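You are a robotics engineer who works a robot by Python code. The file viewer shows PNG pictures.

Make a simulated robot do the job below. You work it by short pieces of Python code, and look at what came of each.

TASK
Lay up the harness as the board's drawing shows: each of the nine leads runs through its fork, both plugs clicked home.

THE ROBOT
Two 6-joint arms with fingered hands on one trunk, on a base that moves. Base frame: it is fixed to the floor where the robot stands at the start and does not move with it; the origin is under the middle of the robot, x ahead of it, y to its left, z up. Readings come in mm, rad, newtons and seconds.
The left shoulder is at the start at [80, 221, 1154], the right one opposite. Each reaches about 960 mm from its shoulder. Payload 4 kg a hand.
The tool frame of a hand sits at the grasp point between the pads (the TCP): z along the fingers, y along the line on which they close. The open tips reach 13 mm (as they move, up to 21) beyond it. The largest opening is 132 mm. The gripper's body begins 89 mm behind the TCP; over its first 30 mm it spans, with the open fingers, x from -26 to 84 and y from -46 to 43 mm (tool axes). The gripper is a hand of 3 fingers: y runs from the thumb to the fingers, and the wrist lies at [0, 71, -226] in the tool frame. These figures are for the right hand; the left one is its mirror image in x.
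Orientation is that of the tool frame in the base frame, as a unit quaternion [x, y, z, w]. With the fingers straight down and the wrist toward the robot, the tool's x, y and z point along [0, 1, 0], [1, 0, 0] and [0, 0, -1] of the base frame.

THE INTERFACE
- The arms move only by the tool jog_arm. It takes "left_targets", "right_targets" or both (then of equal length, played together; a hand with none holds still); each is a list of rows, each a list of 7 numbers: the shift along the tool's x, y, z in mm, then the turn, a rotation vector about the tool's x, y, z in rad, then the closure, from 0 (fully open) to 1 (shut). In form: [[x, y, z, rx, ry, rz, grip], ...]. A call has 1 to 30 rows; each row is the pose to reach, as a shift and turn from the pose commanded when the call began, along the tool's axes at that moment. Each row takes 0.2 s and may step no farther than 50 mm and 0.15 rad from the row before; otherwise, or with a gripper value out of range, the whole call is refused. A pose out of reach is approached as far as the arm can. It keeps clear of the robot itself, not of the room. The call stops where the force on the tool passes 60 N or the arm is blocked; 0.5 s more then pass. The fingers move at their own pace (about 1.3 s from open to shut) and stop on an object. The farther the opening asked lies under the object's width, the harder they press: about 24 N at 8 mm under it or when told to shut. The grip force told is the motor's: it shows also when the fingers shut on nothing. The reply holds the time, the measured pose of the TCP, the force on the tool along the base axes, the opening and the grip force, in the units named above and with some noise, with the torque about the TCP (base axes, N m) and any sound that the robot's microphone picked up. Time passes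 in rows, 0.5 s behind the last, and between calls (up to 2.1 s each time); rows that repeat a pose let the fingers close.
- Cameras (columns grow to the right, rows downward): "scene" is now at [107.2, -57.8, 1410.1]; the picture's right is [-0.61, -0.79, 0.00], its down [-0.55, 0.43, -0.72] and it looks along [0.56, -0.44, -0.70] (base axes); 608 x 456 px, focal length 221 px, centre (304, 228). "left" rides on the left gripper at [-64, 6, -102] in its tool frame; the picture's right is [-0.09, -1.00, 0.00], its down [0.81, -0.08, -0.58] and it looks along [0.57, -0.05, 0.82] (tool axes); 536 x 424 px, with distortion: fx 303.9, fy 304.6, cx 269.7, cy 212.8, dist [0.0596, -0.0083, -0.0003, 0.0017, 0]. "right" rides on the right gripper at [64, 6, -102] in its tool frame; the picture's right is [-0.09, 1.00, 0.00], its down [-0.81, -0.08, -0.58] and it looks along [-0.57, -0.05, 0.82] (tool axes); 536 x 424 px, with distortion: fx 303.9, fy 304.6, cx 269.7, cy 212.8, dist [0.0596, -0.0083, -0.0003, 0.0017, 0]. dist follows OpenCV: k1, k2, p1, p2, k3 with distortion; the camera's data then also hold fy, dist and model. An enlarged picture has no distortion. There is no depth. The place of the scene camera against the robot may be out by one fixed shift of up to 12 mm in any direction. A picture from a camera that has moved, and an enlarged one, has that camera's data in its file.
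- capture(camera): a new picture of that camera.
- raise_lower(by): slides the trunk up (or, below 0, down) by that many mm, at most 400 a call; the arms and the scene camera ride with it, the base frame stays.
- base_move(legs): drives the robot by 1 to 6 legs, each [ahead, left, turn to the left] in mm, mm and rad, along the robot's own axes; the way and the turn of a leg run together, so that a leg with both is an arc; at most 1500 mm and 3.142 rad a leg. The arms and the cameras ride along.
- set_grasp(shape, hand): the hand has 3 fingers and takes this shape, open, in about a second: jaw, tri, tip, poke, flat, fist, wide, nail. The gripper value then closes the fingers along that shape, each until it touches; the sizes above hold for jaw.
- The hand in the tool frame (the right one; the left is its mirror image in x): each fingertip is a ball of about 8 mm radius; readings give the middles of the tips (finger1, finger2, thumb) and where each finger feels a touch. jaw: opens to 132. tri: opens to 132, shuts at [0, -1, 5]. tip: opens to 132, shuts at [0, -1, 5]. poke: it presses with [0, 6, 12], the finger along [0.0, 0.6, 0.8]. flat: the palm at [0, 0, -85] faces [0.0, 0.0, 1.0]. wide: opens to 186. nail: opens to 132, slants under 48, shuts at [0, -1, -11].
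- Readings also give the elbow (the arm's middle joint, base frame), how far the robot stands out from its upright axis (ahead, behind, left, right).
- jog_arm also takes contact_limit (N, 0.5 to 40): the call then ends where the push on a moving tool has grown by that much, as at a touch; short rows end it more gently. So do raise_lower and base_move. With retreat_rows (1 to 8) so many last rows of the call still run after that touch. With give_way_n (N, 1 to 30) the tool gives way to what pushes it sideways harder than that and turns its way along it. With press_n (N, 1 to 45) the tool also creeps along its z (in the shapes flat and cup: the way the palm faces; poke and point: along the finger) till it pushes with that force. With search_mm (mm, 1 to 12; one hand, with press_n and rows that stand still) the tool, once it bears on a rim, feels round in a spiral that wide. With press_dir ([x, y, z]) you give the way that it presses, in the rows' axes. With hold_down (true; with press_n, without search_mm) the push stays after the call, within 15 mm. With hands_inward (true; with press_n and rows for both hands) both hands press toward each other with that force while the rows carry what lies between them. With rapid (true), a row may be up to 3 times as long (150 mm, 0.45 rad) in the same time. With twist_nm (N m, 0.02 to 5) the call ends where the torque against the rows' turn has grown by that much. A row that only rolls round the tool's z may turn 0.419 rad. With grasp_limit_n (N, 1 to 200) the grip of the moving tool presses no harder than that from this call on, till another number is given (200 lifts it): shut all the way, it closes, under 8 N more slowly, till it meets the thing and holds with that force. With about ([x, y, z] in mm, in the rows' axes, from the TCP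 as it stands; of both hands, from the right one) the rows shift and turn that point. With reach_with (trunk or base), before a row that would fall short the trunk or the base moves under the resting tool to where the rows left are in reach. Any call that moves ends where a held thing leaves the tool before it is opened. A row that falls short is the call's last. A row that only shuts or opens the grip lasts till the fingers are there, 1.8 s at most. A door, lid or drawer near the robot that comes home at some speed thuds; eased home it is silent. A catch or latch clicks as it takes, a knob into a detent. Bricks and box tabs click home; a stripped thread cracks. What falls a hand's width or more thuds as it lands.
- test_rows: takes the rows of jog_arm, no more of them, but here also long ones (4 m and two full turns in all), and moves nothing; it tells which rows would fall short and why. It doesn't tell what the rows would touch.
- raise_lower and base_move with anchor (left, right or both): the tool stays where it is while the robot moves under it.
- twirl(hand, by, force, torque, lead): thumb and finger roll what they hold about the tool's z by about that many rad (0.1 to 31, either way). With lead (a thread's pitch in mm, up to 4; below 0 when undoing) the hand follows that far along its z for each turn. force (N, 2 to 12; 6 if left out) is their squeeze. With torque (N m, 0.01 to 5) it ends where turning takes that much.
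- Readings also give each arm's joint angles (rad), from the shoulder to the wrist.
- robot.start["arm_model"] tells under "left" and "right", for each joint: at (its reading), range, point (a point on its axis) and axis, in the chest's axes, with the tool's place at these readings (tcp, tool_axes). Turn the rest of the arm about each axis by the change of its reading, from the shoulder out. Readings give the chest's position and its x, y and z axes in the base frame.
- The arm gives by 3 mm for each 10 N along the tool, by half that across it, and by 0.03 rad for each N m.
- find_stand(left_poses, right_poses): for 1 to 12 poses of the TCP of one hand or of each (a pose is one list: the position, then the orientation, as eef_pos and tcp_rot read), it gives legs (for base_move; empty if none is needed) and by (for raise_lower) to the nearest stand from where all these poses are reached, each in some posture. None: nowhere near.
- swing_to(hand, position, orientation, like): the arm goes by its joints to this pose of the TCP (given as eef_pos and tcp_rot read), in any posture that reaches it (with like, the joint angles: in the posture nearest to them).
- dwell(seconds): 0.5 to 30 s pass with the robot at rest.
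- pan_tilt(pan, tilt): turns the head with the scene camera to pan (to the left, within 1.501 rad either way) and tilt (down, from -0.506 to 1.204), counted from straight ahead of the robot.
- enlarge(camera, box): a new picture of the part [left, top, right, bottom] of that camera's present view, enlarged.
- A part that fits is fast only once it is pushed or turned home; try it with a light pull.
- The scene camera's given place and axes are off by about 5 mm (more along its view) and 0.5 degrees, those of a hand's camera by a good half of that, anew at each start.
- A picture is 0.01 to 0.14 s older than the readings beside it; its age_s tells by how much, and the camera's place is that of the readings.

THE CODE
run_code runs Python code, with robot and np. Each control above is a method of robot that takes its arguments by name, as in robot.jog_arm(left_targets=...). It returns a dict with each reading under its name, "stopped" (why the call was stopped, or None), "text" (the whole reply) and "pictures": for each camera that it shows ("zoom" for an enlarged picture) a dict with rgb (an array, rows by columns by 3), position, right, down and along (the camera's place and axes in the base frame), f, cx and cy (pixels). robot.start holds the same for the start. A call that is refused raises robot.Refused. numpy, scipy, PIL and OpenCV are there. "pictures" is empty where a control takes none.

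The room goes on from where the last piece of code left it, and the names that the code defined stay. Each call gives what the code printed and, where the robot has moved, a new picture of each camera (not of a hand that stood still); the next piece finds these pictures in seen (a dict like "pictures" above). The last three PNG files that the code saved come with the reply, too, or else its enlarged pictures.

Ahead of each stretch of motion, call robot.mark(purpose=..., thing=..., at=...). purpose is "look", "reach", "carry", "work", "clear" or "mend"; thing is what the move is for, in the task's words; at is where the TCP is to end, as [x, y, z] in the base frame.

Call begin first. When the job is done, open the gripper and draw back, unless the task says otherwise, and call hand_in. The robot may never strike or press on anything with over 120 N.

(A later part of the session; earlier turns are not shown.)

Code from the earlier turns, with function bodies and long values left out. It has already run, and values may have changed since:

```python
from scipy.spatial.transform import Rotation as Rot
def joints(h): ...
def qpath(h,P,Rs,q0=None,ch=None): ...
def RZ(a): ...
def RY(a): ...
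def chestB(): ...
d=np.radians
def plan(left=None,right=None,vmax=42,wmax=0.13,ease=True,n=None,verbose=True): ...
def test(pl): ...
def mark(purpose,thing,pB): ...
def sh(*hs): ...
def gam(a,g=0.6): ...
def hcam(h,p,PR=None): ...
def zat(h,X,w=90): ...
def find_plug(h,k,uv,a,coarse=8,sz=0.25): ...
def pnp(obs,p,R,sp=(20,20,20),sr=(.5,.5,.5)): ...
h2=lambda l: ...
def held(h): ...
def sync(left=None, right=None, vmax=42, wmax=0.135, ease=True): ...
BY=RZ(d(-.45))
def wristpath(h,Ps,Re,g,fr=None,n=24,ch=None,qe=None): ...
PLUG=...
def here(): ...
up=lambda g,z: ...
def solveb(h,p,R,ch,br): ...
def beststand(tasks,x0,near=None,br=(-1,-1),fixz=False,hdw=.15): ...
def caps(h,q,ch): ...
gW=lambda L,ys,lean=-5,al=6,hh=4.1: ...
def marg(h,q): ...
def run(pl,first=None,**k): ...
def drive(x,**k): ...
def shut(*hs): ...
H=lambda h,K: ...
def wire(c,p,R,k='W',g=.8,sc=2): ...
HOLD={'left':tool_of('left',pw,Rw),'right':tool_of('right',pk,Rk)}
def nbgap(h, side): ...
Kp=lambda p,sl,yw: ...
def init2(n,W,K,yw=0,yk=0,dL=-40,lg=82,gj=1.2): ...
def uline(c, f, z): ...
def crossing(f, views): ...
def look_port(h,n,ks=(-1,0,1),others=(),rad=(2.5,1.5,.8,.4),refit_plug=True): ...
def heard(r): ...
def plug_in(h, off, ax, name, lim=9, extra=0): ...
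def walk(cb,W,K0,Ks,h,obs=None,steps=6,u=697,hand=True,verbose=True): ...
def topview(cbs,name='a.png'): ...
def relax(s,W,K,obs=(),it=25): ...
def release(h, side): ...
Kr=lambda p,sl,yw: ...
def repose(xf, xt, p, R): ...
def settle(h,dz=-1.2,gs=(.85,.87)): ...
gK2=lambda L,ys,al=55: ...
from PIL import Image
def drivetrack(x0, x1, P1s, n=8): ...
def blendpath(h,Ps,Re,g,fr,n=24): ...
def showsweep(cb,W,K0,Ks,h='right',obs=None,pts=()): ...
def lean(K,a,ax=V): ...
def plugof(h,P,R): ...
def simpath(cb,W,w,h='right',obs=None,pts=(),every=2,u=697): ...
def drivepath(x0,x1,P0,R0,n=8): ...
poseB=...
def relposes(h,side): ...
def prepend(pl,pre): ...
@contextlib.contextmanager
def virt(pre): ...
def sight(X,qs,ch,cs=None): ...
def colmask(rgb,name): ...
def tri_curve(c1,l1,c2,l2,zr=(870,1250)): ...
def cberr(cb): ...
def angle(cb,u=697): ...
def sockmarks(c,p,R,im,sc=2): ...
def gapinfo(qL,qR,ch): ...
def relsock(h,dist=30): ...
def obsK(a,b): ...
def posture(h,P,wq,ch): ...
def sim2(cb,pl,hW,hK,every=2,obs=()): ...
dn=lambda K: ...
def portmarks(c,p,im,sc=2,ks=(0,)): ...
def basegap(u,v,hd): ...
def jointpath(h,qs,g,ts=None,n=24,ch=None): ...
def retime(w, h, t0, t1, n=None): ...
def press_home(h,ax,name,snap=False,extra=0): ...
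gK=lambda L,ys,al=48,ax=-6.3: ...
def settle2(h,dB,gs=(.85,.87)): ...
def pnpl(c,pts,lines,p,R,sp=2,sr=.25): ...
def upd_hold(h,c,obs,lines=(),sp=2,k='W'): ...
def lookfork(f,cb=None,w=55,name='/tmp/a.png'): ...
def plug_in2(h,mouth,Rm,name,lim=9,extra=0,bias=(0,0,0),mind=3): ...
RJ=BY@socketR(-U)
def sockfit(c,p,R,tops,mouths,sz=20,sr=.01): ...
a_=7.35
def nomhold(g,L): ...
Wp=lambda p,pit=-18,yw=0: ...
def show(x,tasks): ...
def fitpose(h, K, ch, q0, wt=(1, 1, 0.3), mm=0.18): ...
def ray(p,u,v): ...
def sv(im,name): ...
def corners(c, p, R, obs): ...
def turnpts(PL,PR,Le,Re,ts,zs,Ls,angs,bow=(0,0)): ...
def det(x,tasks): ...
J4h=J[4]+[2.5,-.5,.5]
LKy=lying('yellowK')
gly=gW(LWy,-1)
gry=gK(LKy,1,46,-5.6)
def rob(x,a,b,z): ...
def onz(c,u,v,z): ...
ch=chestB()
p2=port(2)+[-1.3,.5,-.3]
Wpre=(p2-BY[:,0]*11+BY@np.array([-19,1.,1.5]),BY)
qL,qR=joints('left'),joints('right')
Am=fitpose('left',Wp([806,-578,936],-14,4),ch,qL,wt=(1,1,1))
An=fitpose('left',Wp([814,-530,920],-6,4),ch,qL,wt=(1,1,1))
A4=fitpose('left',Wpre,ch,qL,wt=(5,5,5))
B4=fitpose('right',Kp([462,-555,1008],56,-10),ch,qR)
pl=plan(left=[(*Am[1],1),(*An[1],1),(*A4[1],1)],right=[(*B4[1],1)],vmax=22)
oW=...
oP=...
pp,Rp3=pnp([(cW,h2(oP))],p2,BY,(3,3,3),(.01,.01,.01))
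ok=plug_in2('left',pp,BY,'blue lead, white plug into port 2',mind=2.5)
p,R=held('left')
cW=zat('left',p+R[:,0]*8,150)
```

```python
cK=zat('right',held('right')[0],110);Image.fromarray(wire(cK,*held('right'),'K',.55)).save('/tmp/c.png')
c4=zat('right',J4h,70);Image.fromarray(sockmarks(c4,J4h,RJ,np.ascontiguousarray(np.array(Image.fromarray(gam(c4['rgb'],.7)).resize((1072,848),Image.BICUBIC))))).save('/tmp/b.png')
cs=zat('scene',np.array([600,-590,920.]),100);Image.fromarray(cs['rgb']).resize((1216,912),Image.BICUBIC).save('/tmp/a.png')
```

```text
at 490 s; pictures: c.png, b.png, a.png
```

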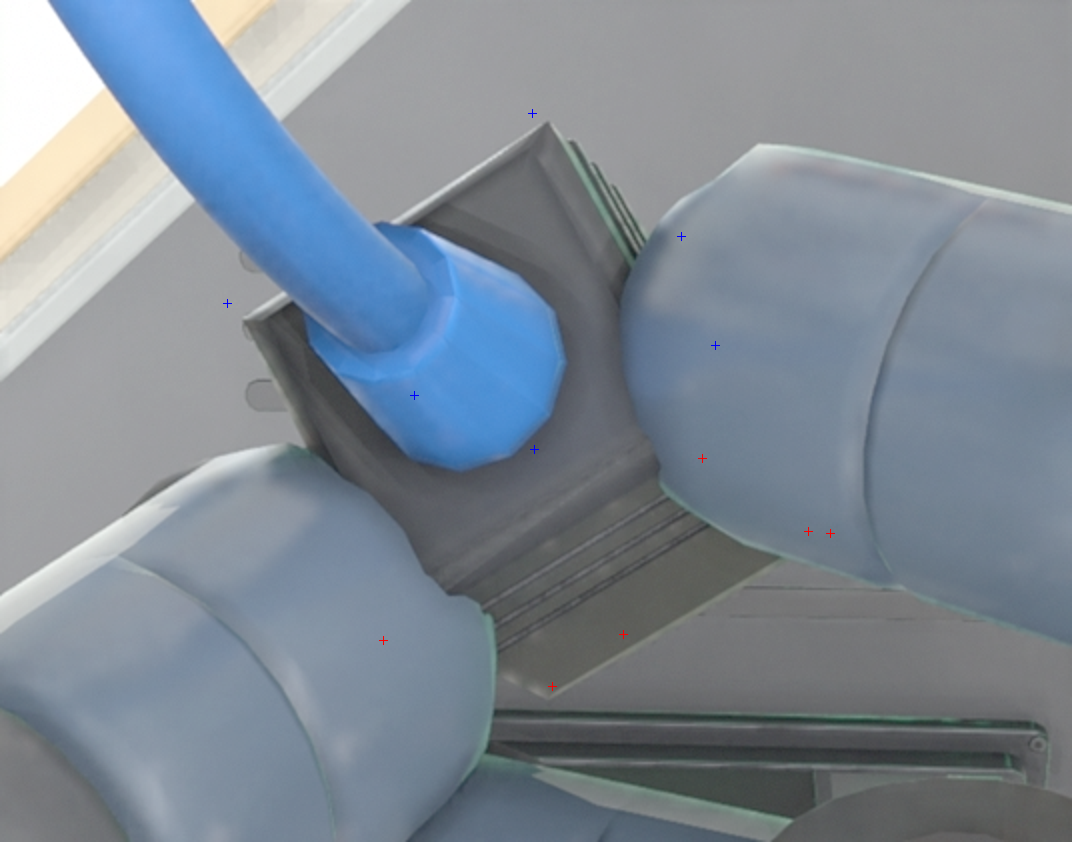

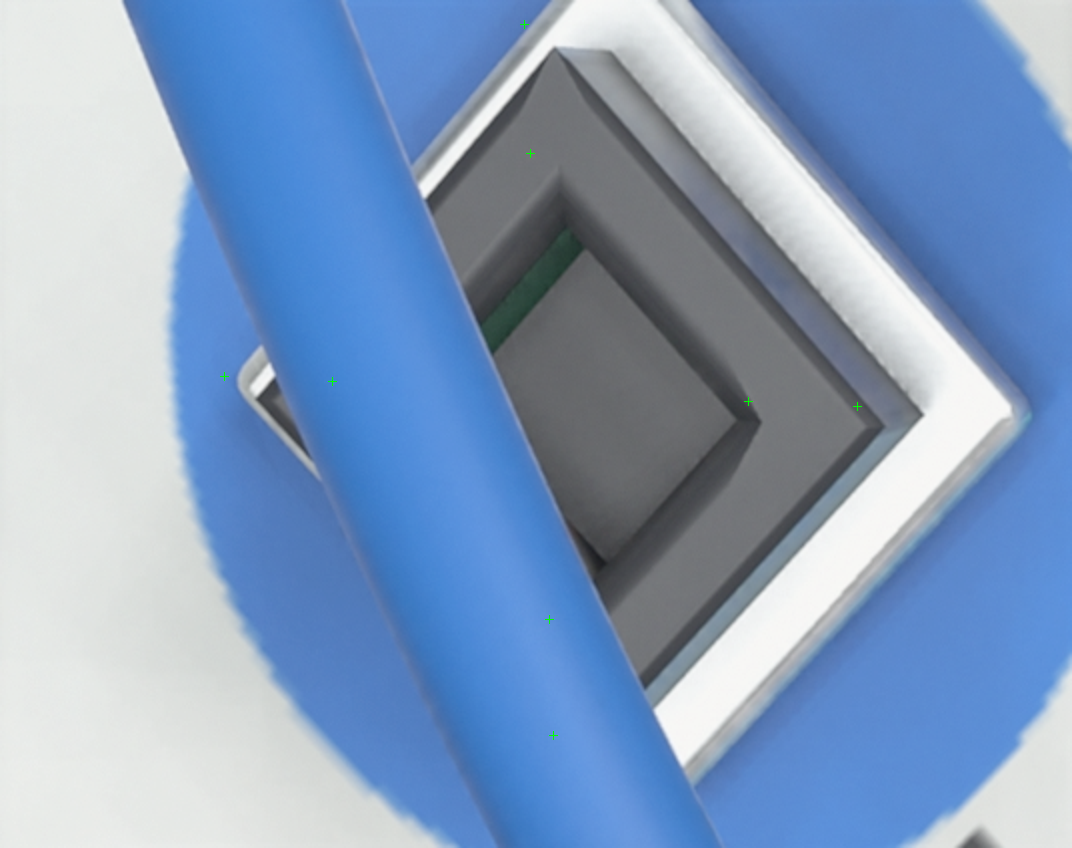

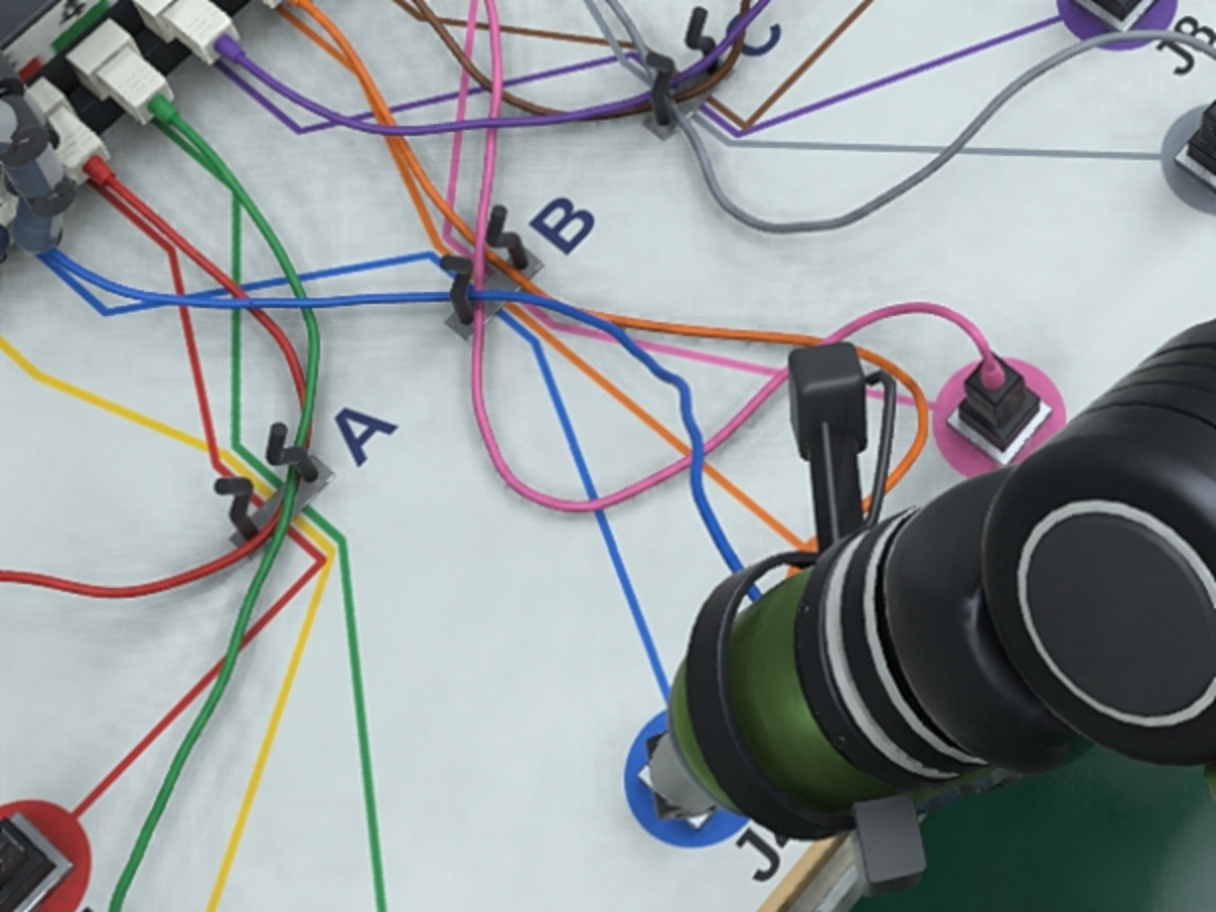

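```python
pj4=sockfit(c4,J4h,RJ,[(556,47),(883,427),(256,400)],[(562,172),(762,421)],sz=.7)[0]
oK=[((-9.6,a_,-a_),(548,120)),((-9.6,-a_,-a_),(242,321)),((11,-a_,a_),(550,700))]
im=upd_hold('right',cK,oK,lines=[((-9.6,-a_,a_),(-9.6,a_,a_),[(460,595),(657,474)]),((-9.6,-a_,-a_),(-9.6,-a_,a_),[(304,446)]),((11,-a_,a_),(11,a_,a_),[(781,560)]),((-9.6,-a_,a_),(11,-a_,a_),[(497,677)])],sp=2,k='K')
x0=here();ch=chestB()
tpy=[dict(left=gly,right=gry),dict(left=up(gly,22),right=up(gry,22))]
xy=beststand(tpy,[350,-175,-.28,x0[3]],near=[260,-280,-.6,x0[3]],fixz=True,hdw=.1);det(xy,tpy)
pre={'left':relposes('left',-1)}
with virt(pre):
    Ph,Rh=H('right',(pj4+[0,0,28],RJ));P0=poseB('right')[0];print(P0.round(),Ph.round())
    wr=blendpath('right',[P0*.45+Ph*.55+[4,2,2],Ph+[-1,0,14],Ph],Rh,1,[.6,.97,1],n=24)
    P1=poseB('left')[0]
    Lw=repose(xy,x0,gly[0]+[-15,0,135],gly[1]);print(Lw[0].round())
    wl=wristpath('left',[P1+[-5,3,35],Lw[0]],Lw[1],.82,[.2,1],n=24)
    pl=sync(wl,wr,vmax=30)
    print(qpath('right',*pl['right'][:2],ch=ch)[0].round(2))
pl=prepend(pl,pre);test(pl)
```

```text
pnp rms mm 0.24
[ 519.4 -537.4  885.1] [-0.1  0.3 -0. ]
rms 0.04
right [0.4 0.  0.3] [-3.  -1.1 -3.5]
right tips [[-5.1, 11.5, 4.0], [1.2, -13.8, 16.6], [-5.5, -14.2, 4.3]] touch [[-4.8, 7.2, 4.4], None, [-5.4, -8.4, 4.4]]
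stand [ 351.85 -172.27   -0.27 1564.7 ] marg 0.30 gap 31 basegap 40
    {'left': [-0.03, 0.47, 0.75, -0.65, -1.39, -1.02], 'right': [-0.94, 0.24, 0.94, 0.85, -1.24, 2.57]}
    {'left': [-0.03, 0.42, 0.89, -0.64, -1.47, -1.08], 'right': [-0.94, 0.2, 1.06, 0.83, -1.29, 2.63]}
   left [-0.03  0.47  0.75 -0.65 -1.39 -1.02] e 0.0000 m 0.30 low 84   right [-0.94  0.24  0.94  0.85 -1.24  2.57] e 0.0000 m 0.43 low 26  gap (49, 1, 3)
   left [-0.03  0.42  0.89 -0.64 -1.47 -1.08] e 0.0000 m 0.44 low 106   right [-0.94  0.2   1.06  0.83 -1.29  2.63] e 0.0000 m 0.37 low 48  gap (31, 1, 3)
[ 456. -547. 1016.] [ 510. -531.  918.]
[ 834. -539. 1001.]
left rows 8 ikerr 0.000 marg 0.22 dq 0.15 low 135 qend [-0.04  0.32  1.39 -0.65 -1.79 -1.31]
right rows 8 ikerr 0.000 marg 0.47 dq 0.33 low 97 qend [-0.66 -0.41  1.66  1.34 -0.61  0.8 ]
armgap 169 at 1
dist [378. 346. 325. 332.]
[[-0.59 -0.36  2.1   0.63 -1.23  1.95]
 [-0.62 -0.4   2.04  0.69 -1.05  1.79]
 [-0.63 -0.43  1.97  0.78 -0.89  1.6 ]
 [-0.65 -0.43  1.87  0.94 -0.75  1.35]
 [-0.66 -0.43  1.76  1.17 -0.64  1.02]
 [-0.66 -0.42  1.7   1.29 -0.62  0.87]
 [-0.66 -0.42  1.67  1.33 -0.61  0.82]
 [-0.66 -0.41  1.66  1.34 -0.61  0.8 ]]
every row is in reach
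at 490 s; pictures: scene
```

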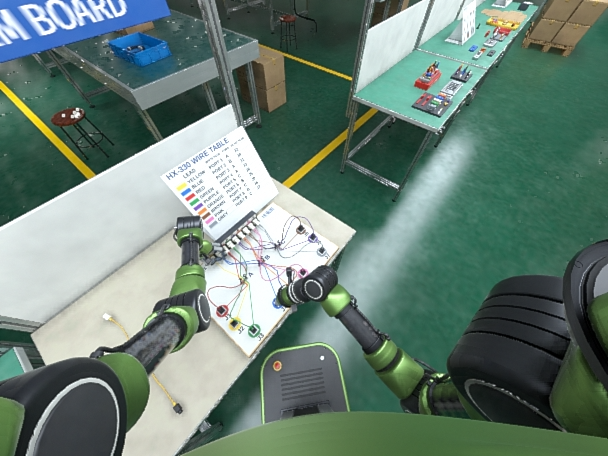

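```python
with virt(pre): pl=sync(wl,wr,vmax=22,wmax=.1)
pl=prepend(pl,pre)
mark('carry','blue lead, black plug to J4',pl['right'][0][-1]);r=run(pl);sh()
p,R=held('right');cS=zat('right',p+[0,0,-6],130);Image.fromarray(sockmarks(cS,pj4,RJ,wire(cS,p,R,'K',.6))).save('/tmp/c.png')
cs=zat('scene',np.array([620,-590,920.]),100);Image.fromarray(cs['rgb']).resize((1216,912),Image.BICUBIC).save('/tmp/a.png')
```

```text
left rows 11 ikerr 0.000 marg 0.22 dq 0.14 low 134 qend [-0.04  0.32  1.39 -0.65 -1.79 -1.31]
right rows 11 ikerr 0.000 marg 0.46 dq 0.23 low 97 qend [-0.66 -0.41  1.66  1.34 -0.61  0.8 ]
armgap 168 at 1
dist [381. 356. 339. 325. 330. 334.]
['stops so far: 2']
t 494.2 left [ 829.1 -539.  1000.8] F [ 0.6 -0.9 -0.8] w 22.2 gf 0.0 tips [[-12.9, 19.5, 6.0], [12.0, 20.4, 6.5], [-0.3, -21.5, 3.4]] []
t 494.2 right [ 508.8 -530.8  917.5] F [-0.   0.1  0.1] w 6.7 gf 24.0 tips [[11.7, 13.5, 5.2], [-11.8, -2.2, -1.0], [-0.2, -9.1, 2.5]] [('right_touch', [[9.8, 9.9, 4.9], None, [1.4, -3.9, 4.0]])]
at 494 s; pictures: scene, right, left, c.png, a.png
```

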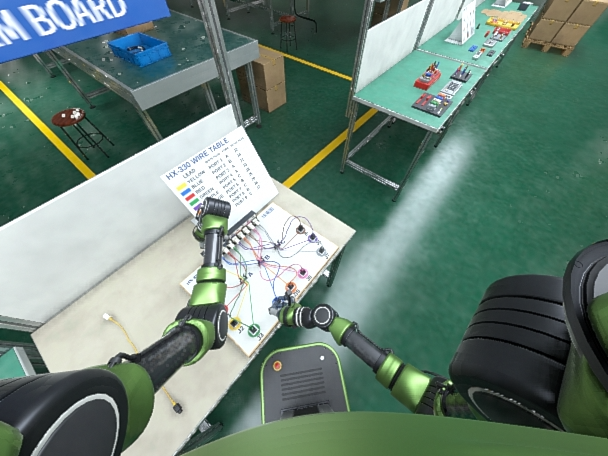

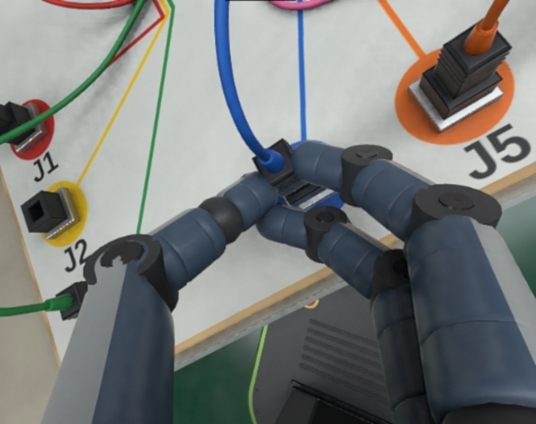

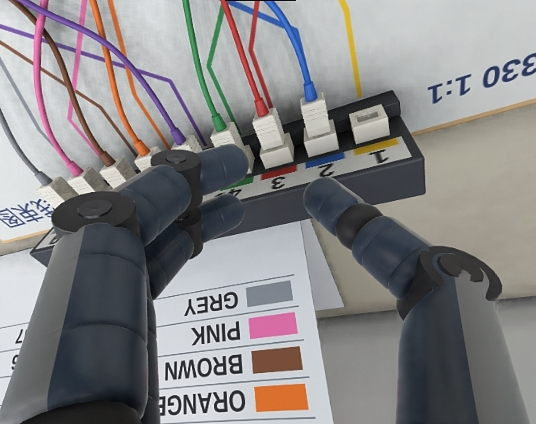

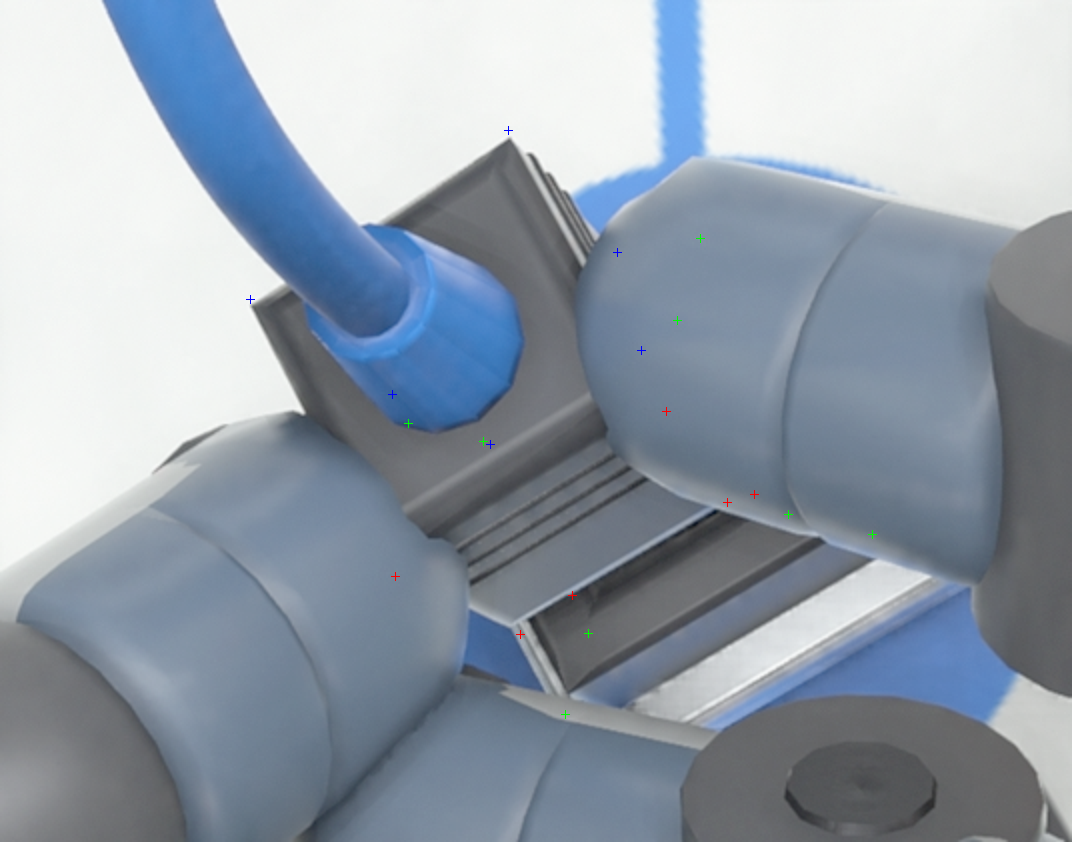

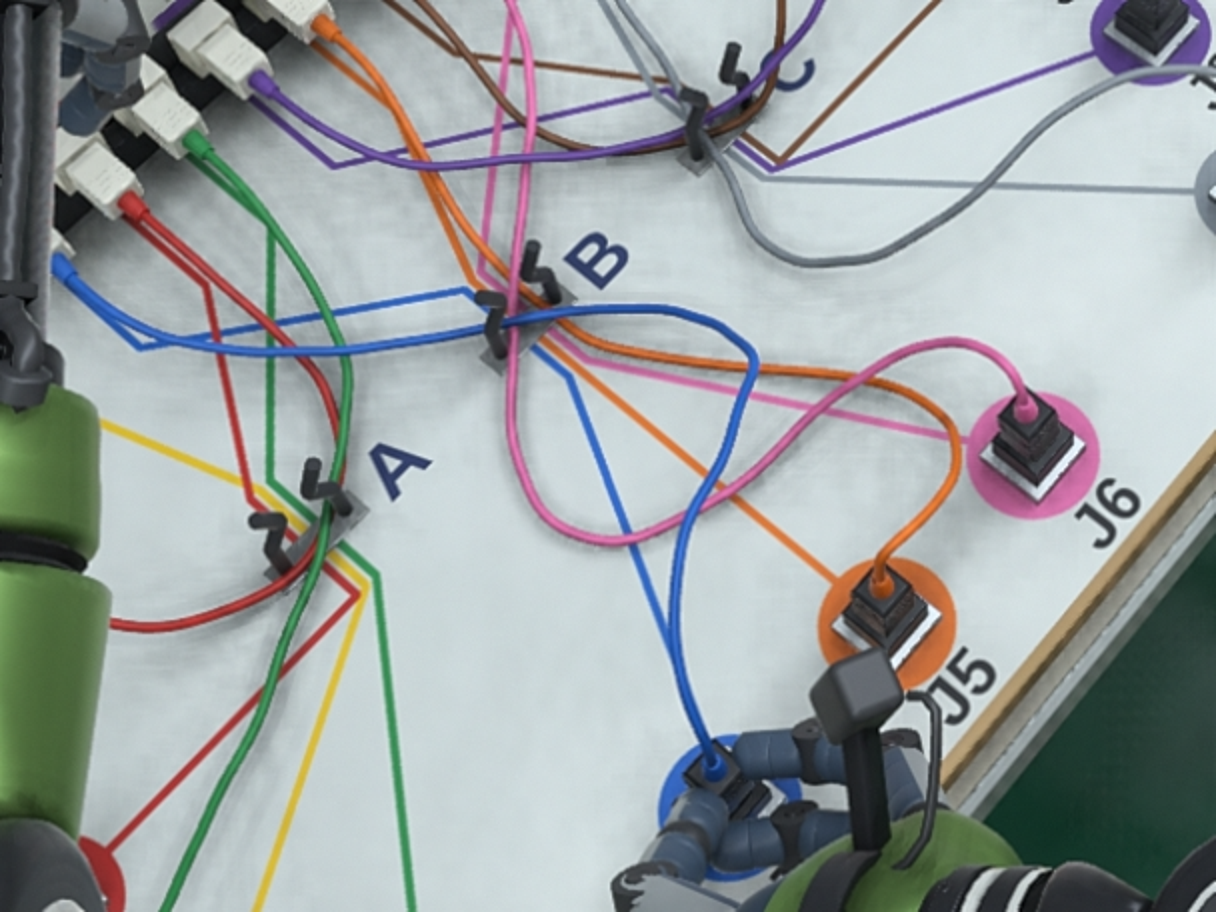

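```python
oK=[((-9.6,a_,-a_),(511,137)),((-9.6,-a_,-a_),(251,304)),((11,-a_,a_),(514,626))]
im=upd_hold('right',cS,oK,lines=[((-9.6,-a_,a_),(-9.6,a_,a_),[(432,538),(604,431)]),((-9.6,-a_,-a_),(-9.6,-a_,a_),[(304,413)]),((11,-a_,a_),(11,a_,a_),[(715,511)]),((-9.6,-a_,a_),(11,-a_,a_),[(470,601)])],sp=1,k='K')
pj,Rn=pnpl(cS,[((0,-10.5,10.5),(568,694))],[((0,-10.5,10.5),(0,10.5,10.5),[(820,541)]),((0,-10.5,10.5),(0,-10.5,-10.5),[(527,620)])],pj4+[0,0,.7],RJ,sp=(3,3,.3),sr=.003);print((pj-pj4).round(1))
p,R=held('right');e=p+20.1*R[:,0]-pj;print('tip-mouth',e.round(1),'rot',np.degrees(Rot.from_matrix(R@RJ.T).as_rotvec()).round(1))
if np.hypot(*e[:2])<4 and e[2]>2.5:
    ok=plug_in2('right',pj,RJ,'blue lead, black plug into J4',extra=1,mind=1.8);print(ok)
    p,R=held('right');print((p-pj).round(1))
    cS=zat('right',p+[0,0,-5],130);Image.fromarray(sockmarks(cS,pj,RJ,wire(cS,p,R,'K',.6))).save('/tmp/c.png')
```

```text
rms 0.08
right [ 0.3 -0.  -0.2] [ 1.  -0.6  1.2]
right tips [[-5.2, 11.7, 4.1], [0.8, -13.4, 17.0], [-6.1, -13.9, 4.9]] touch [[-5.2, 7.7, 4.1], None, [-4.5, -8.5, 4.8]]
rms 0.08
[ 0.9 -0.9  0.7]
tip-mouth [-2.2  0.7  6.2] rot [-1.1  1.  -1.1]
gap 6.2 side [-2.2  0.7  0. ]
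['stops so far: 2', "stopped in row 6 (right hand): the force on the tool changed by as much as was asked; the commanded pose now lies on the row's line, as far along as the tool got"]
t 496.0 right [ 511.4 -533.   906.3] F [-2.2  1.6 -2.7] w 7.1 gf 24.0 tips [[11.7, 13.5, 5.2], [-11.8, -2.2, -1.0], [-0.2, -9.1, 2.5]] [('right_touch', [[9.7, 10.5, 4.3], None, [2.6, -3.5, 3.9]])]
depth 4.9 side [ 1.1 -0.8  0. ]
['heard: snap', 'stops so far: 2']
t 497.4 right [ 511.7 -532.4  900.8] F [-4.6 -0.7 15.5] w 7.2 gf 23.9 tips [[12.3, 12.3, 4.4], [-11.8, -2.2, -1.0], [-0.2, -9.1, 2.5]] [('right_touch', [[8.7, 11.1, 3.9], None, [2.5, -4.1, 3.5]])]
went 5.5
['stops so far: 2']
t 498.5 right [ 511.2 -534.   906.2] F [ 0.2  2.1 -8.6] w 6.8 gf 24.3 tips [[12.1, 13.9, 5.0], [-11.8, -2.2, -1.0], [-0.2, -9.1, 2.5]] [('right_touch', [[9.3, 9.2, 4.4], None, [0.8, -5.1, 3.1]])]
pull 8.6 N, moved -5.4
True
[ 0.8 -1.7 15.1]
at 499 s; pictures: scene, right, c.png
```

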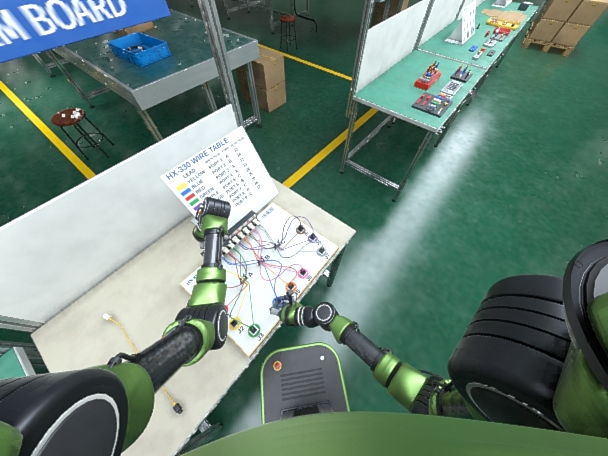

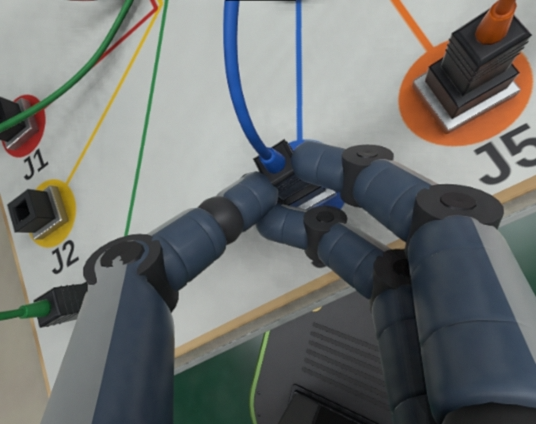

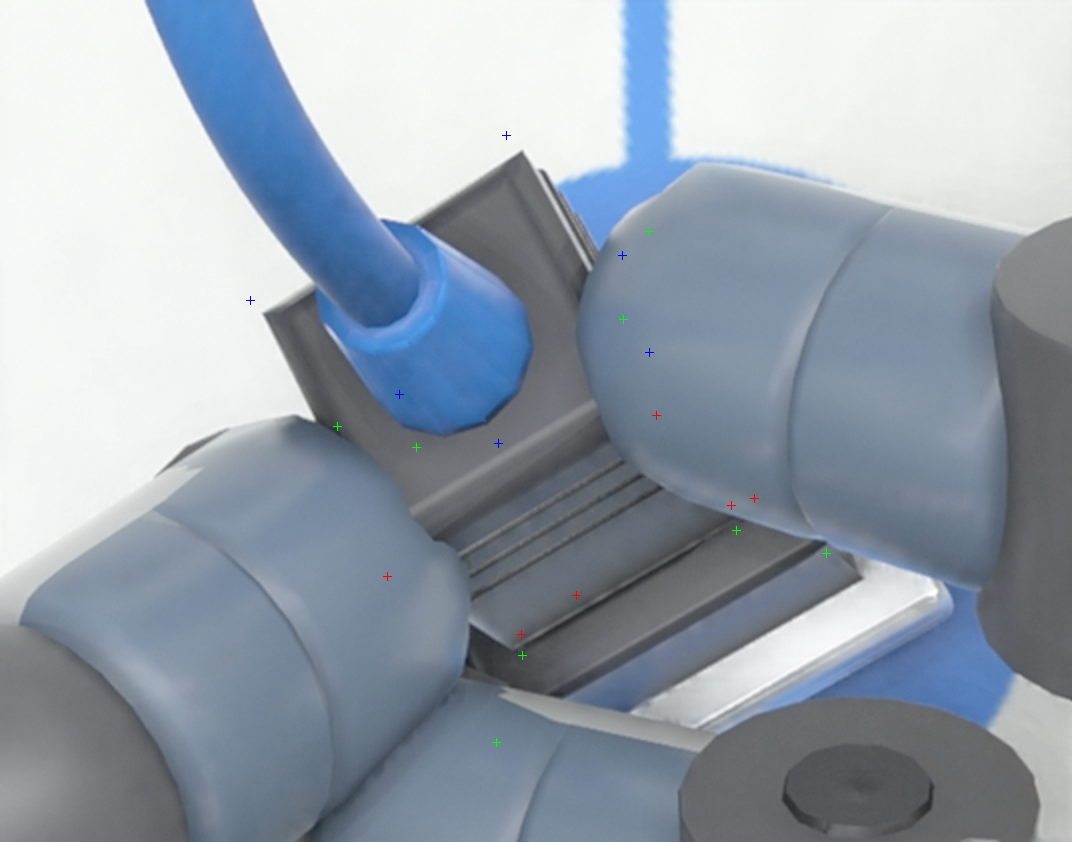

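```python
J4h=pj.copy();x0=here();ch=chestB();qL=joints('left');HOLDb=dict(HOLD)
for off in([0,0,120],[-30,-40,120],[-40,-70,110],[0,-90,110]):
    Rw=repose(xy,x0,gry[0]+off,gry[1]);q,e=solveb('right',*Rw,ch,-1);print(off,Rw[0].round(),q.round(2),round(marg('right',q),2),gapinfo(qL,q,ch))
for tilt in(0,-15,-30):
    Rw=repose(xy,x0,gry[0]+[-20,-50,120],RY(d(tilt))@gry[1]);q,e=solveb('right',*Rw,ch,-1);print(tilt,Rw[0].round(),q.round(2),round(marg('right',q),2),gapinfo(qL,q,ch))
```

```text
[0, 0, 120] [ 452. -352.  989.] [-0.93  0.13  1.46  0.79 -1.52  2.87] 0.14 (-20, 1, 3)
[-30, -40, 120] [ 407. -374.  989.] [-0.9  -0.01  1.61  0.79 -1.56  2.86] 0.14 (22, 1, 3)
[-40, -70, 110] [ 385. -396.  979.] [-0.85 -0.07  1.65  0.79 -1.58  2.8 ] 0.2 (54, 1, 3)
[0, -90, 110] [ 412. -432.  979.] [-0.75 -0.    1.58  0.79 -1.65  2.73] 0.27 (56, 1, 3)
0 [ 412. -387.  989.] [-0.86  0.    1.6   0.79 -1.58  2.83] 0.17 (27, 1, 3)
-15 [ 412. -387.  989.] [-0.95 -0.11  1.81  0.63 -1.45  2.81] 0.19 (27, 1, 3)
-30 [ 412. -387.  989.] [-1.06 -0.22  1.96  0.44 -1.27  2.81] 0.19 (35, 1, 3)
at 499 s; pictures: none, as the robot has not moved
```

```python
Rw=repose(xy,x0,gry[0]+[-30,-75,115],gry[1]);q,e=solveb('right',*Rw,ch,-1)
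pre={'right':relsock('right',32)}
with virt(pre):
    P0=poseB('right')[0]
    wr=wristpath('right',[P0+[-30,8,30],[425,-475,985],Rw[0]],Rw[1],.82,[.08,.5,1],qe=q,n=30)
    pl=sync(None,wr);print(pl['right'][0].round()[::2])
    Q=qpath('right',*pl['right'][:2],ch=ch)[0];print([caps('right',q_,ch)[5][0].round().tolist() for q_ in Q[::3]])
print(drivetrack(x0,xy,[repose(x0,xy,*poseB('left'))[0],repose(x0,xy,*Rw)[0]]))
pl=prepend(pl,pre)
mark('clear','blue lead, black plug',pl['right'][0][-1]);r=run(pl);sh()
cs=zat('scene',np.array([600,-590,920.]),110);Image.fromarray(cs['rgb']).resize((1216,912),Image.BICUBIC).save('/tmp/a.png')
```

```text
right rows 15 ikerr 0.000 marg 0.21 dq 0.19 low 130 qend [-0.82 -0.06  1.65  0.79 -1.61  2.79]
armgap 53 at 14
[[ 475. -530.  944.]
 [ 449. -515.  969.]
 [ 434. -491.  982.]
 [ 422. -469.  985.]
 [ 412. -450.  985.]
 [ 403. -432.  985.]
 [ 395. -414.  984.]
 [ 392. -405.  984.]]
[[443.0, -563.0, 1055.0], [435.0, -567.0, 1078.0], [451.0, -549.0, 1070.0], [469.0, -523.0, 1048.0], [478.0, -493.0, 1023.0]]
[[ 831. -538.  392. -405.  157.]
 [ 861. -485.  415. -378.  145.]
 [ 889. -430.  438. -349.  134.]
 [ 914. -374.  458. -319.  124.]
 [ 935. -316.  477. -288.  115.]
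 [ 952. -257.  494. -256.  108.]
 [ 967. -197.  509. -222.   97.]
 [ 977. -136.  522. -188.   69.]
 [ 984.  -75.  532. -154.   40.]]
['stops so far: 2']
t 503.6 left [ 830.3 -538.3 1001.2] F [-0.8  0.3 -0.9] w 22.2 gf 0.0 tips [[-12.9, 19.5, 6.0], [12.0, 20.4, 6.5], [-0.3, -21.5, 3.4]] []
t 503.6 right [ 391.7 -404.8  985.6] F [0.2 0.6 0.4] w 24.6 gf 0.1 tips [[11.4, 20.0, 5.5], [-12.4, 19.1, 5.6], [0.0, -20.4, 4.0]] []
at 504 s; pictures: scene, right, a.png
```

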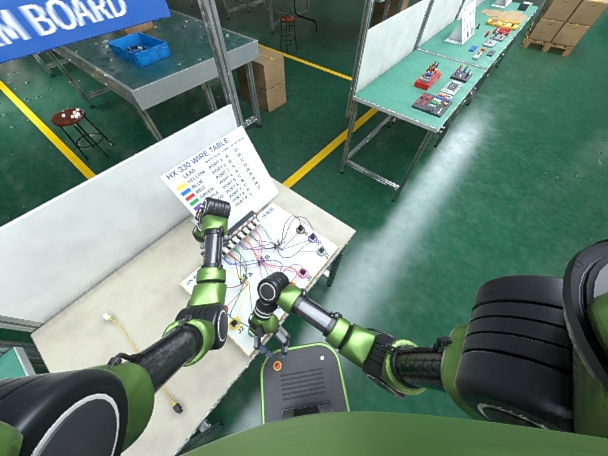

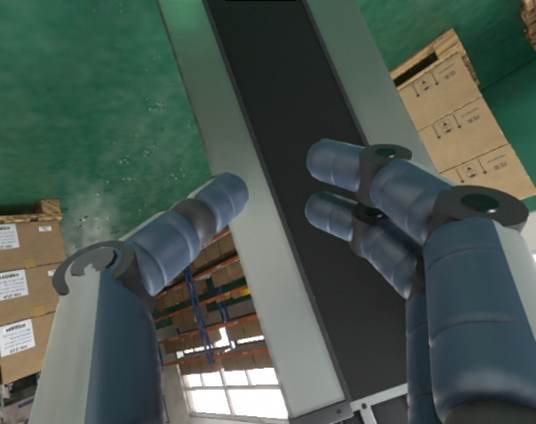

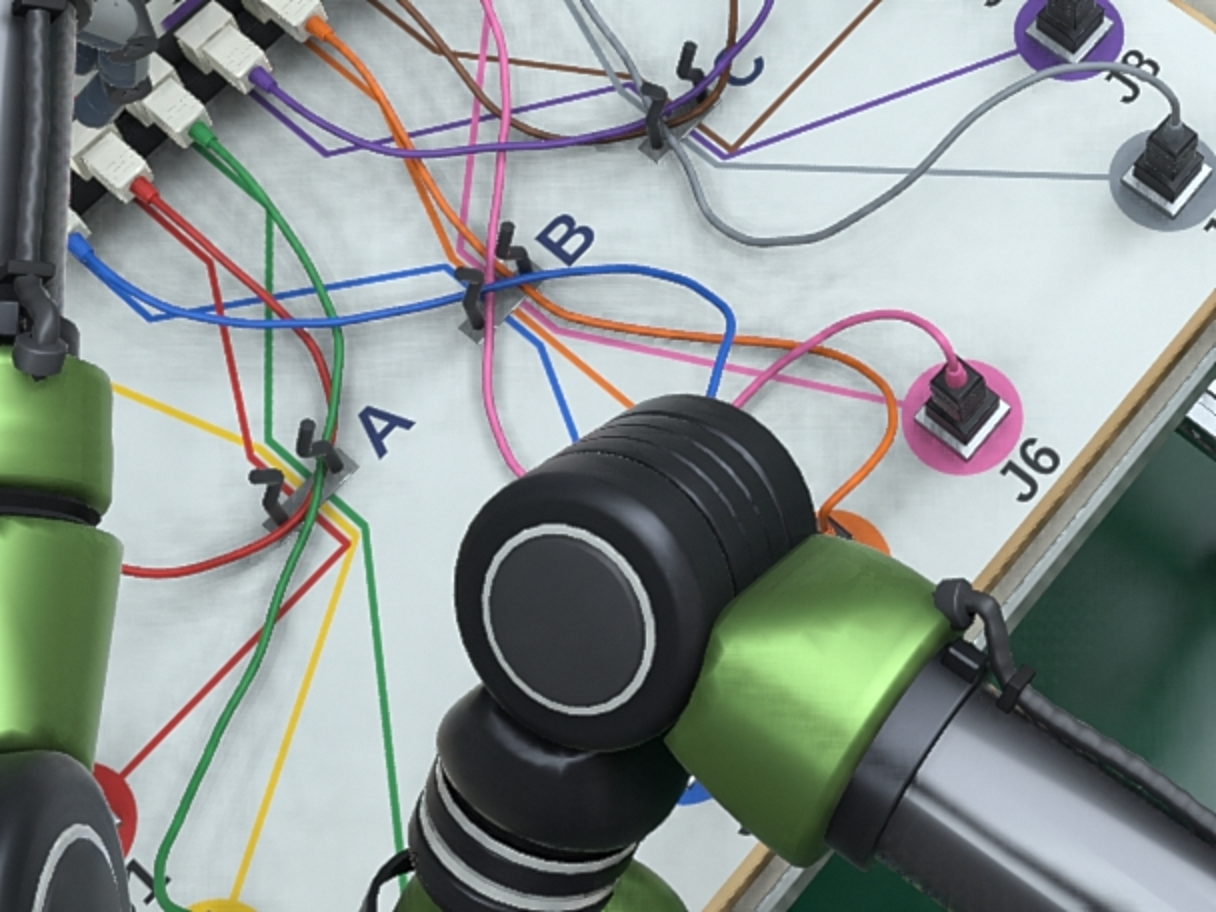

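```python
for x in([352,-172,-.27],[338,-182,-.25],[345,-195,-.2],[360,-205,-.15],[330,-175,-.3]):
    print(x,round(basegap(*x)));det(x+[x0[3]],tpy)
```

```text
[352, -172, -0.27] 39
   left [-0.03  0.47  0.74 -0.65 -1.38 -1.02] e 0.0000 m 0.29 low 84   right [-0.93  0.24  0.94  0.85 -1.23  2.57] e 0.0000 m 0.44 low 26  gap (51, 1, 3)
   left [-0.03  0.43  0.88 -0.64 -1.46 -1.08] e 0.0000 m 0.43 low 106   right [-0.93  0.2   1.06  0.83 -1.29  2.63] e 0.0000 m 0.37 low 48  gap (33, 1, 3)
[338, -182, -0.25] 51
   left [-0.03  0.55  0.6  -0.66 -1.33 -1.  ] e 0.0001 m 0.15 low 84   right [-0.92  0.28  0.87  0.85 -1.22  2.55] e 0.0000 m 0.42 low 26  gap (59, 1, 3)
   left [-0.03  0.49  0.77 -0.65 -1.42 -1.07] e 0.0000 m 0.32 low 106   right [-0.92  0.24  1.    0.83 -1.28  2.62] e 0.0000 m 0.38 low 48  gap (37, 1, 3)
[345, -195, -0.2] 59
   left [-0.06  0.56  0.59 -0.66 -1.31 -1.01] e 0.0001 m 0.14 low 84   right [-0.92  0.26  0.91  0.86 -1.19  2.59] e 0.0000 m 0.41 low 26  gap (59, 1, 3)
   left [-0.06  0.5   0.76 -0.65 -1.41 -1.08] e 0.0000 m 0.31 low 106   right [-0.92  0.22  1.03  0.83 -1.25  2.66] e 0.0000 m 0.34 low 48  gap (36, 1, 3)
[360, -205, -0.15] 62
   left [-0.11  0.52  0.65 -0.66 -1.33 -1.03] e 0.0000 m 0.20 low 84   right [-0.92  0.21  0.98  0.86 -1.17  2.65] e 0.0000 m 0.36 low 26  gap (53, 1, 3)
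   left [-0.11  0.47  0.81 -0.65 -1.42 -1.09] e 0.0000 m 0.36 low 106   right [-0.92  0.17  1.09  0.84 -1.22  2.71] e 0.0000 m 0.29 low 48  gap (32, 1, 3)
[330, -175, -0.3] 50
   left [ 0.02  0.54  0.62 -0.66 -1.33 -1.  ] e 0.0001 m 0.17 low 84   right [-0.93  0.33  0.8   0.85 -1.23  2.51] e 0.0001 m 0.35 low 26  gap (58, 1, 3)
   left [ 0.02  0.49  0.78 -0.65 -1.42 -1.07] e 0.0000 m 0.33 low 106   right [-0.93  0.28  0.94  0.83 -1.29  2.58] e 0.0000 m 0.42 low 48  gap (36, 1, 3)
at 504 s; pictures: none, as the robot has not moved
```

```python
xy=[364,-205,-.15,x0[3]]
print(drivetrack(x0,xy,[repose(x0,xy,*poseB('left'))[0],repose(x0,xy,*poseB('right'))[0]]))
mark('reach','yellow lead',gly[0]);r=drive(xy);sh()
cs=zat('scene',np.array([640,-500,920.]),190);Image.fromarray(cs['rgb']).resize((1216,912),Image.BICUBIC).save('/tmp/a.png');cR2=cs
cs=zat('scene',np.array([555,-80,858.]),30);Image.fromarray(wire(cs,*LKy,'K',.7)).save('/tmp/b.png')
pW,RW,im1=find_plug('left','W',PLUG['yellowW'][:2],.25,10);sv(im1,'/tmp/c.png')
```

```text
[[ 830. -538.  392. -405.  157.]
 [ 865. -481.  418. -380.  146.]
 [ 895. -421.  442. -354.  135.]
 [ 921. -359.  464. -325.  126.]
 [ 943. -296.  484. -296.  118.]
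 [ 959. -231.  502. -265.  111.]
 [ 971. -165.  517. -232.  106.]
 [ 978.  -98.  530. -199.   90.]
 [ 979.  -31.  541. -164.   61.]]
drive None [ 369.   -199.36   -0.15 1565.3 ]
t 506.1 left [ 981.8  -25.  1000.2] F [-1.   0.4  0.7] w 22.2 gf 0.1 tips [[-12.9, 19.5, 6.0], [12.0, 20.4, 6.5], [-0.3, -21.5, 3.4]] []
t 506.1 right [ 542.6 -158.1  986.9] F [-0.1 -0.9  0. ] w 24.6 gf 0.1 tips [[11.4, 20.0, 5.5], [-12.4, 19.1, 5.6], [0.0, -20.4, 4.0]] []
left W [1007.8  -72.4  858. ] yaw 13.1 res 0.09
at 506 s; pictures: scene, right, left, a.png, b.png, c.png
```

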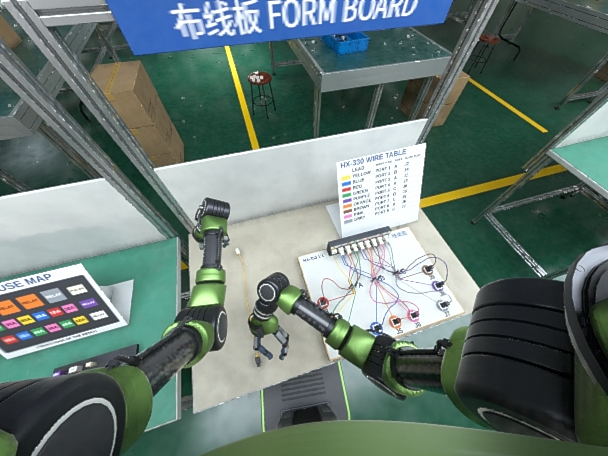

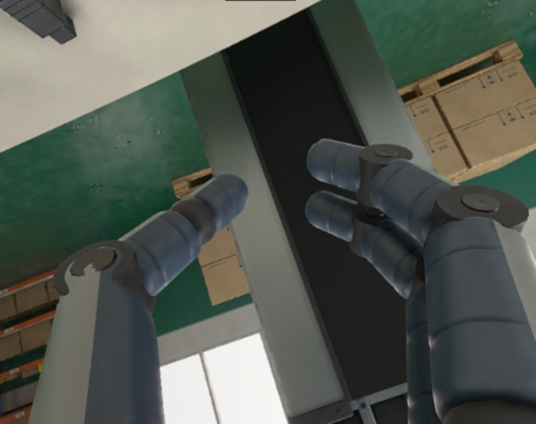

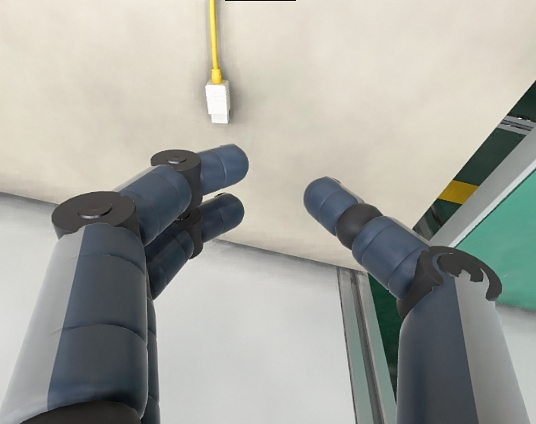

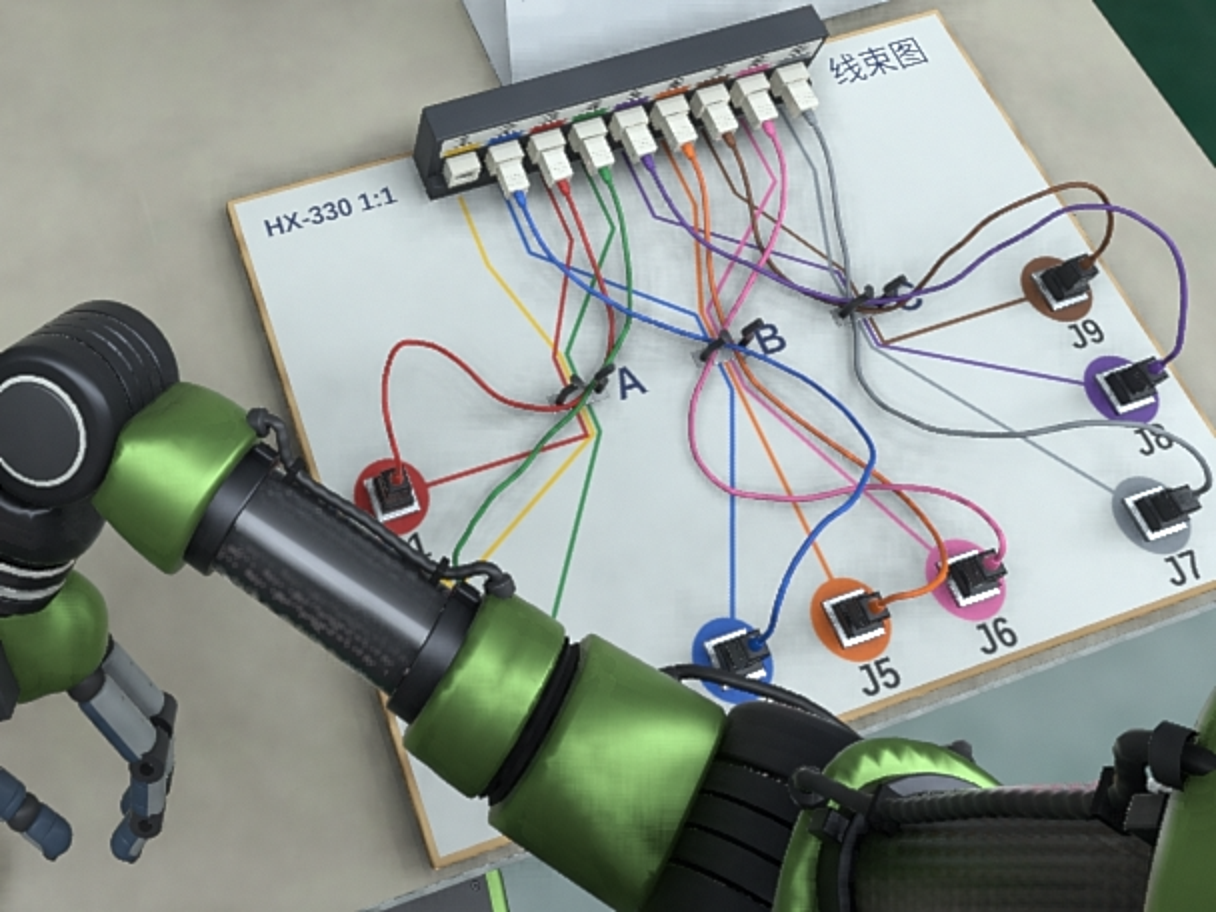

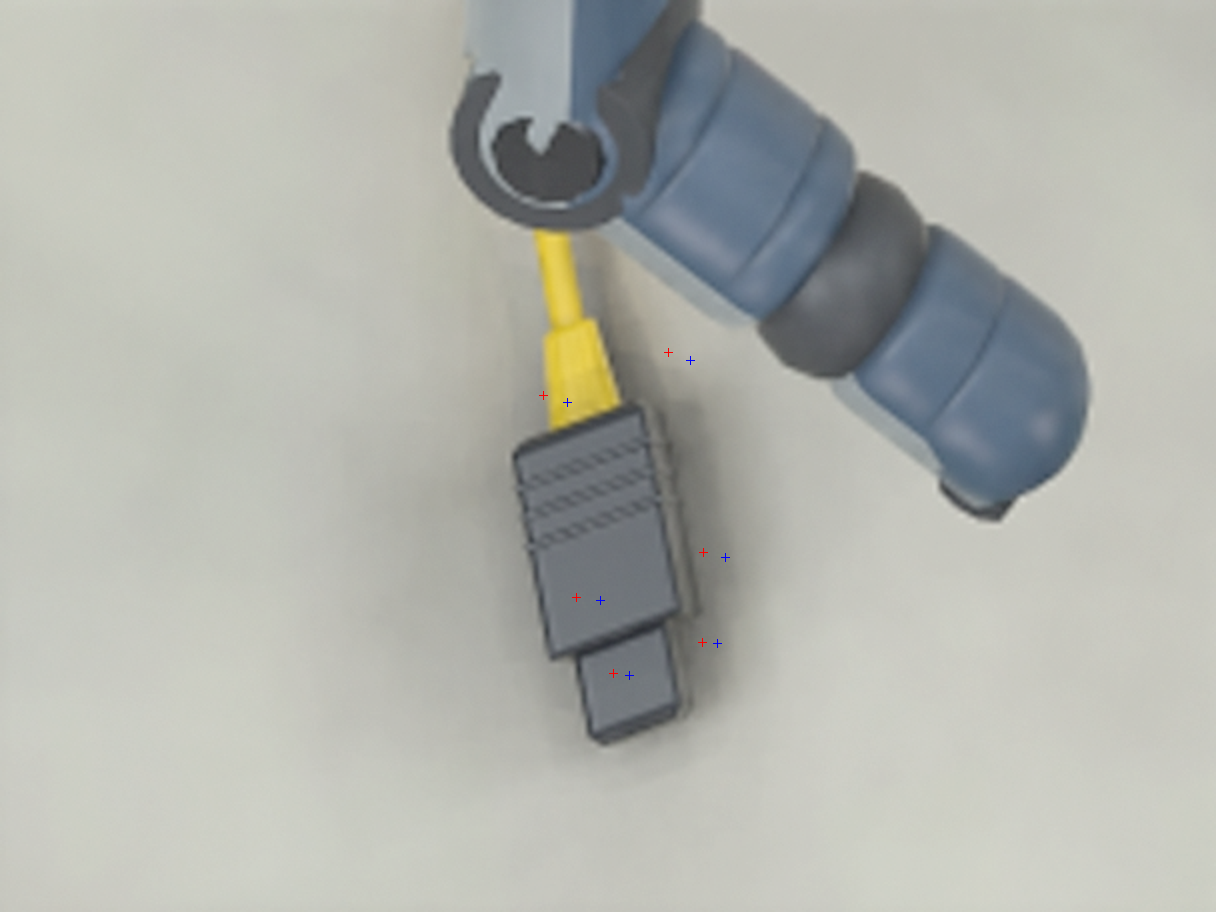

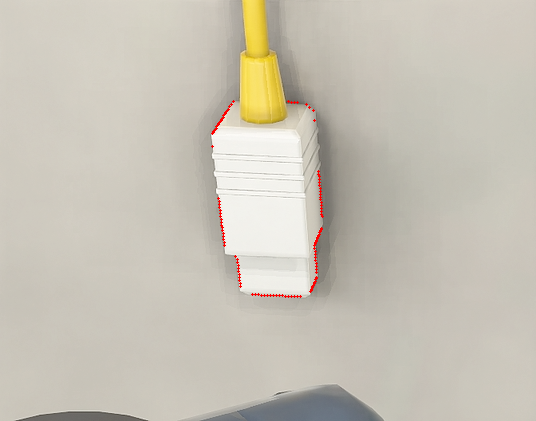

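```python
LWy=(pW,RW);gly=gW(LWy,-1)
cR=hcam('right',robot.capture(camera='right')['pictures']['right']);print(onz(cR,68,40,862).round(1))
pK=onz(cR,68,40,862)+[19.5,0,0];pK[2]=858;print(pK)
LKy=((pK+np.array([549,-76,858]))/2,RZ(np.pi));gry=gK(LKy,1,46,-5.4);ch=chestB()
wl=blendpath('left',[up(gly,75)[0]+[-6,16,0],up(gly,19)[0]],gly[1],.82,[.8,1])
wr=blendpath('right',[up(gry,62)[0]+[-6,-42,0],up(gry,30)[0]+[0,-8,0],up(gry,20)[0]],gry[1],.82,[.6,.95,1])
pl=sync(wl,wr,vmax=32);test(pl)
```

```text
[530.5 -79.9 862. ]
[550.022 -79.944 858.   ]
left rows 7 ikerr 0.000 marg 0.24 dq 0.13 low 91 qend [-0.12  0.44  0.86 -0.65 -1.42 -1.11]
right rows 7 ikerr 0.000 marg 0.21 dq 0.12 low 34 qend [-0.94  0.14  1.14  0.83 -1.21  2.73]
armgap 30 at 4
dist [457. 448. 442. 445.]
every row is in reach
at 506 s; pictures: scene
```

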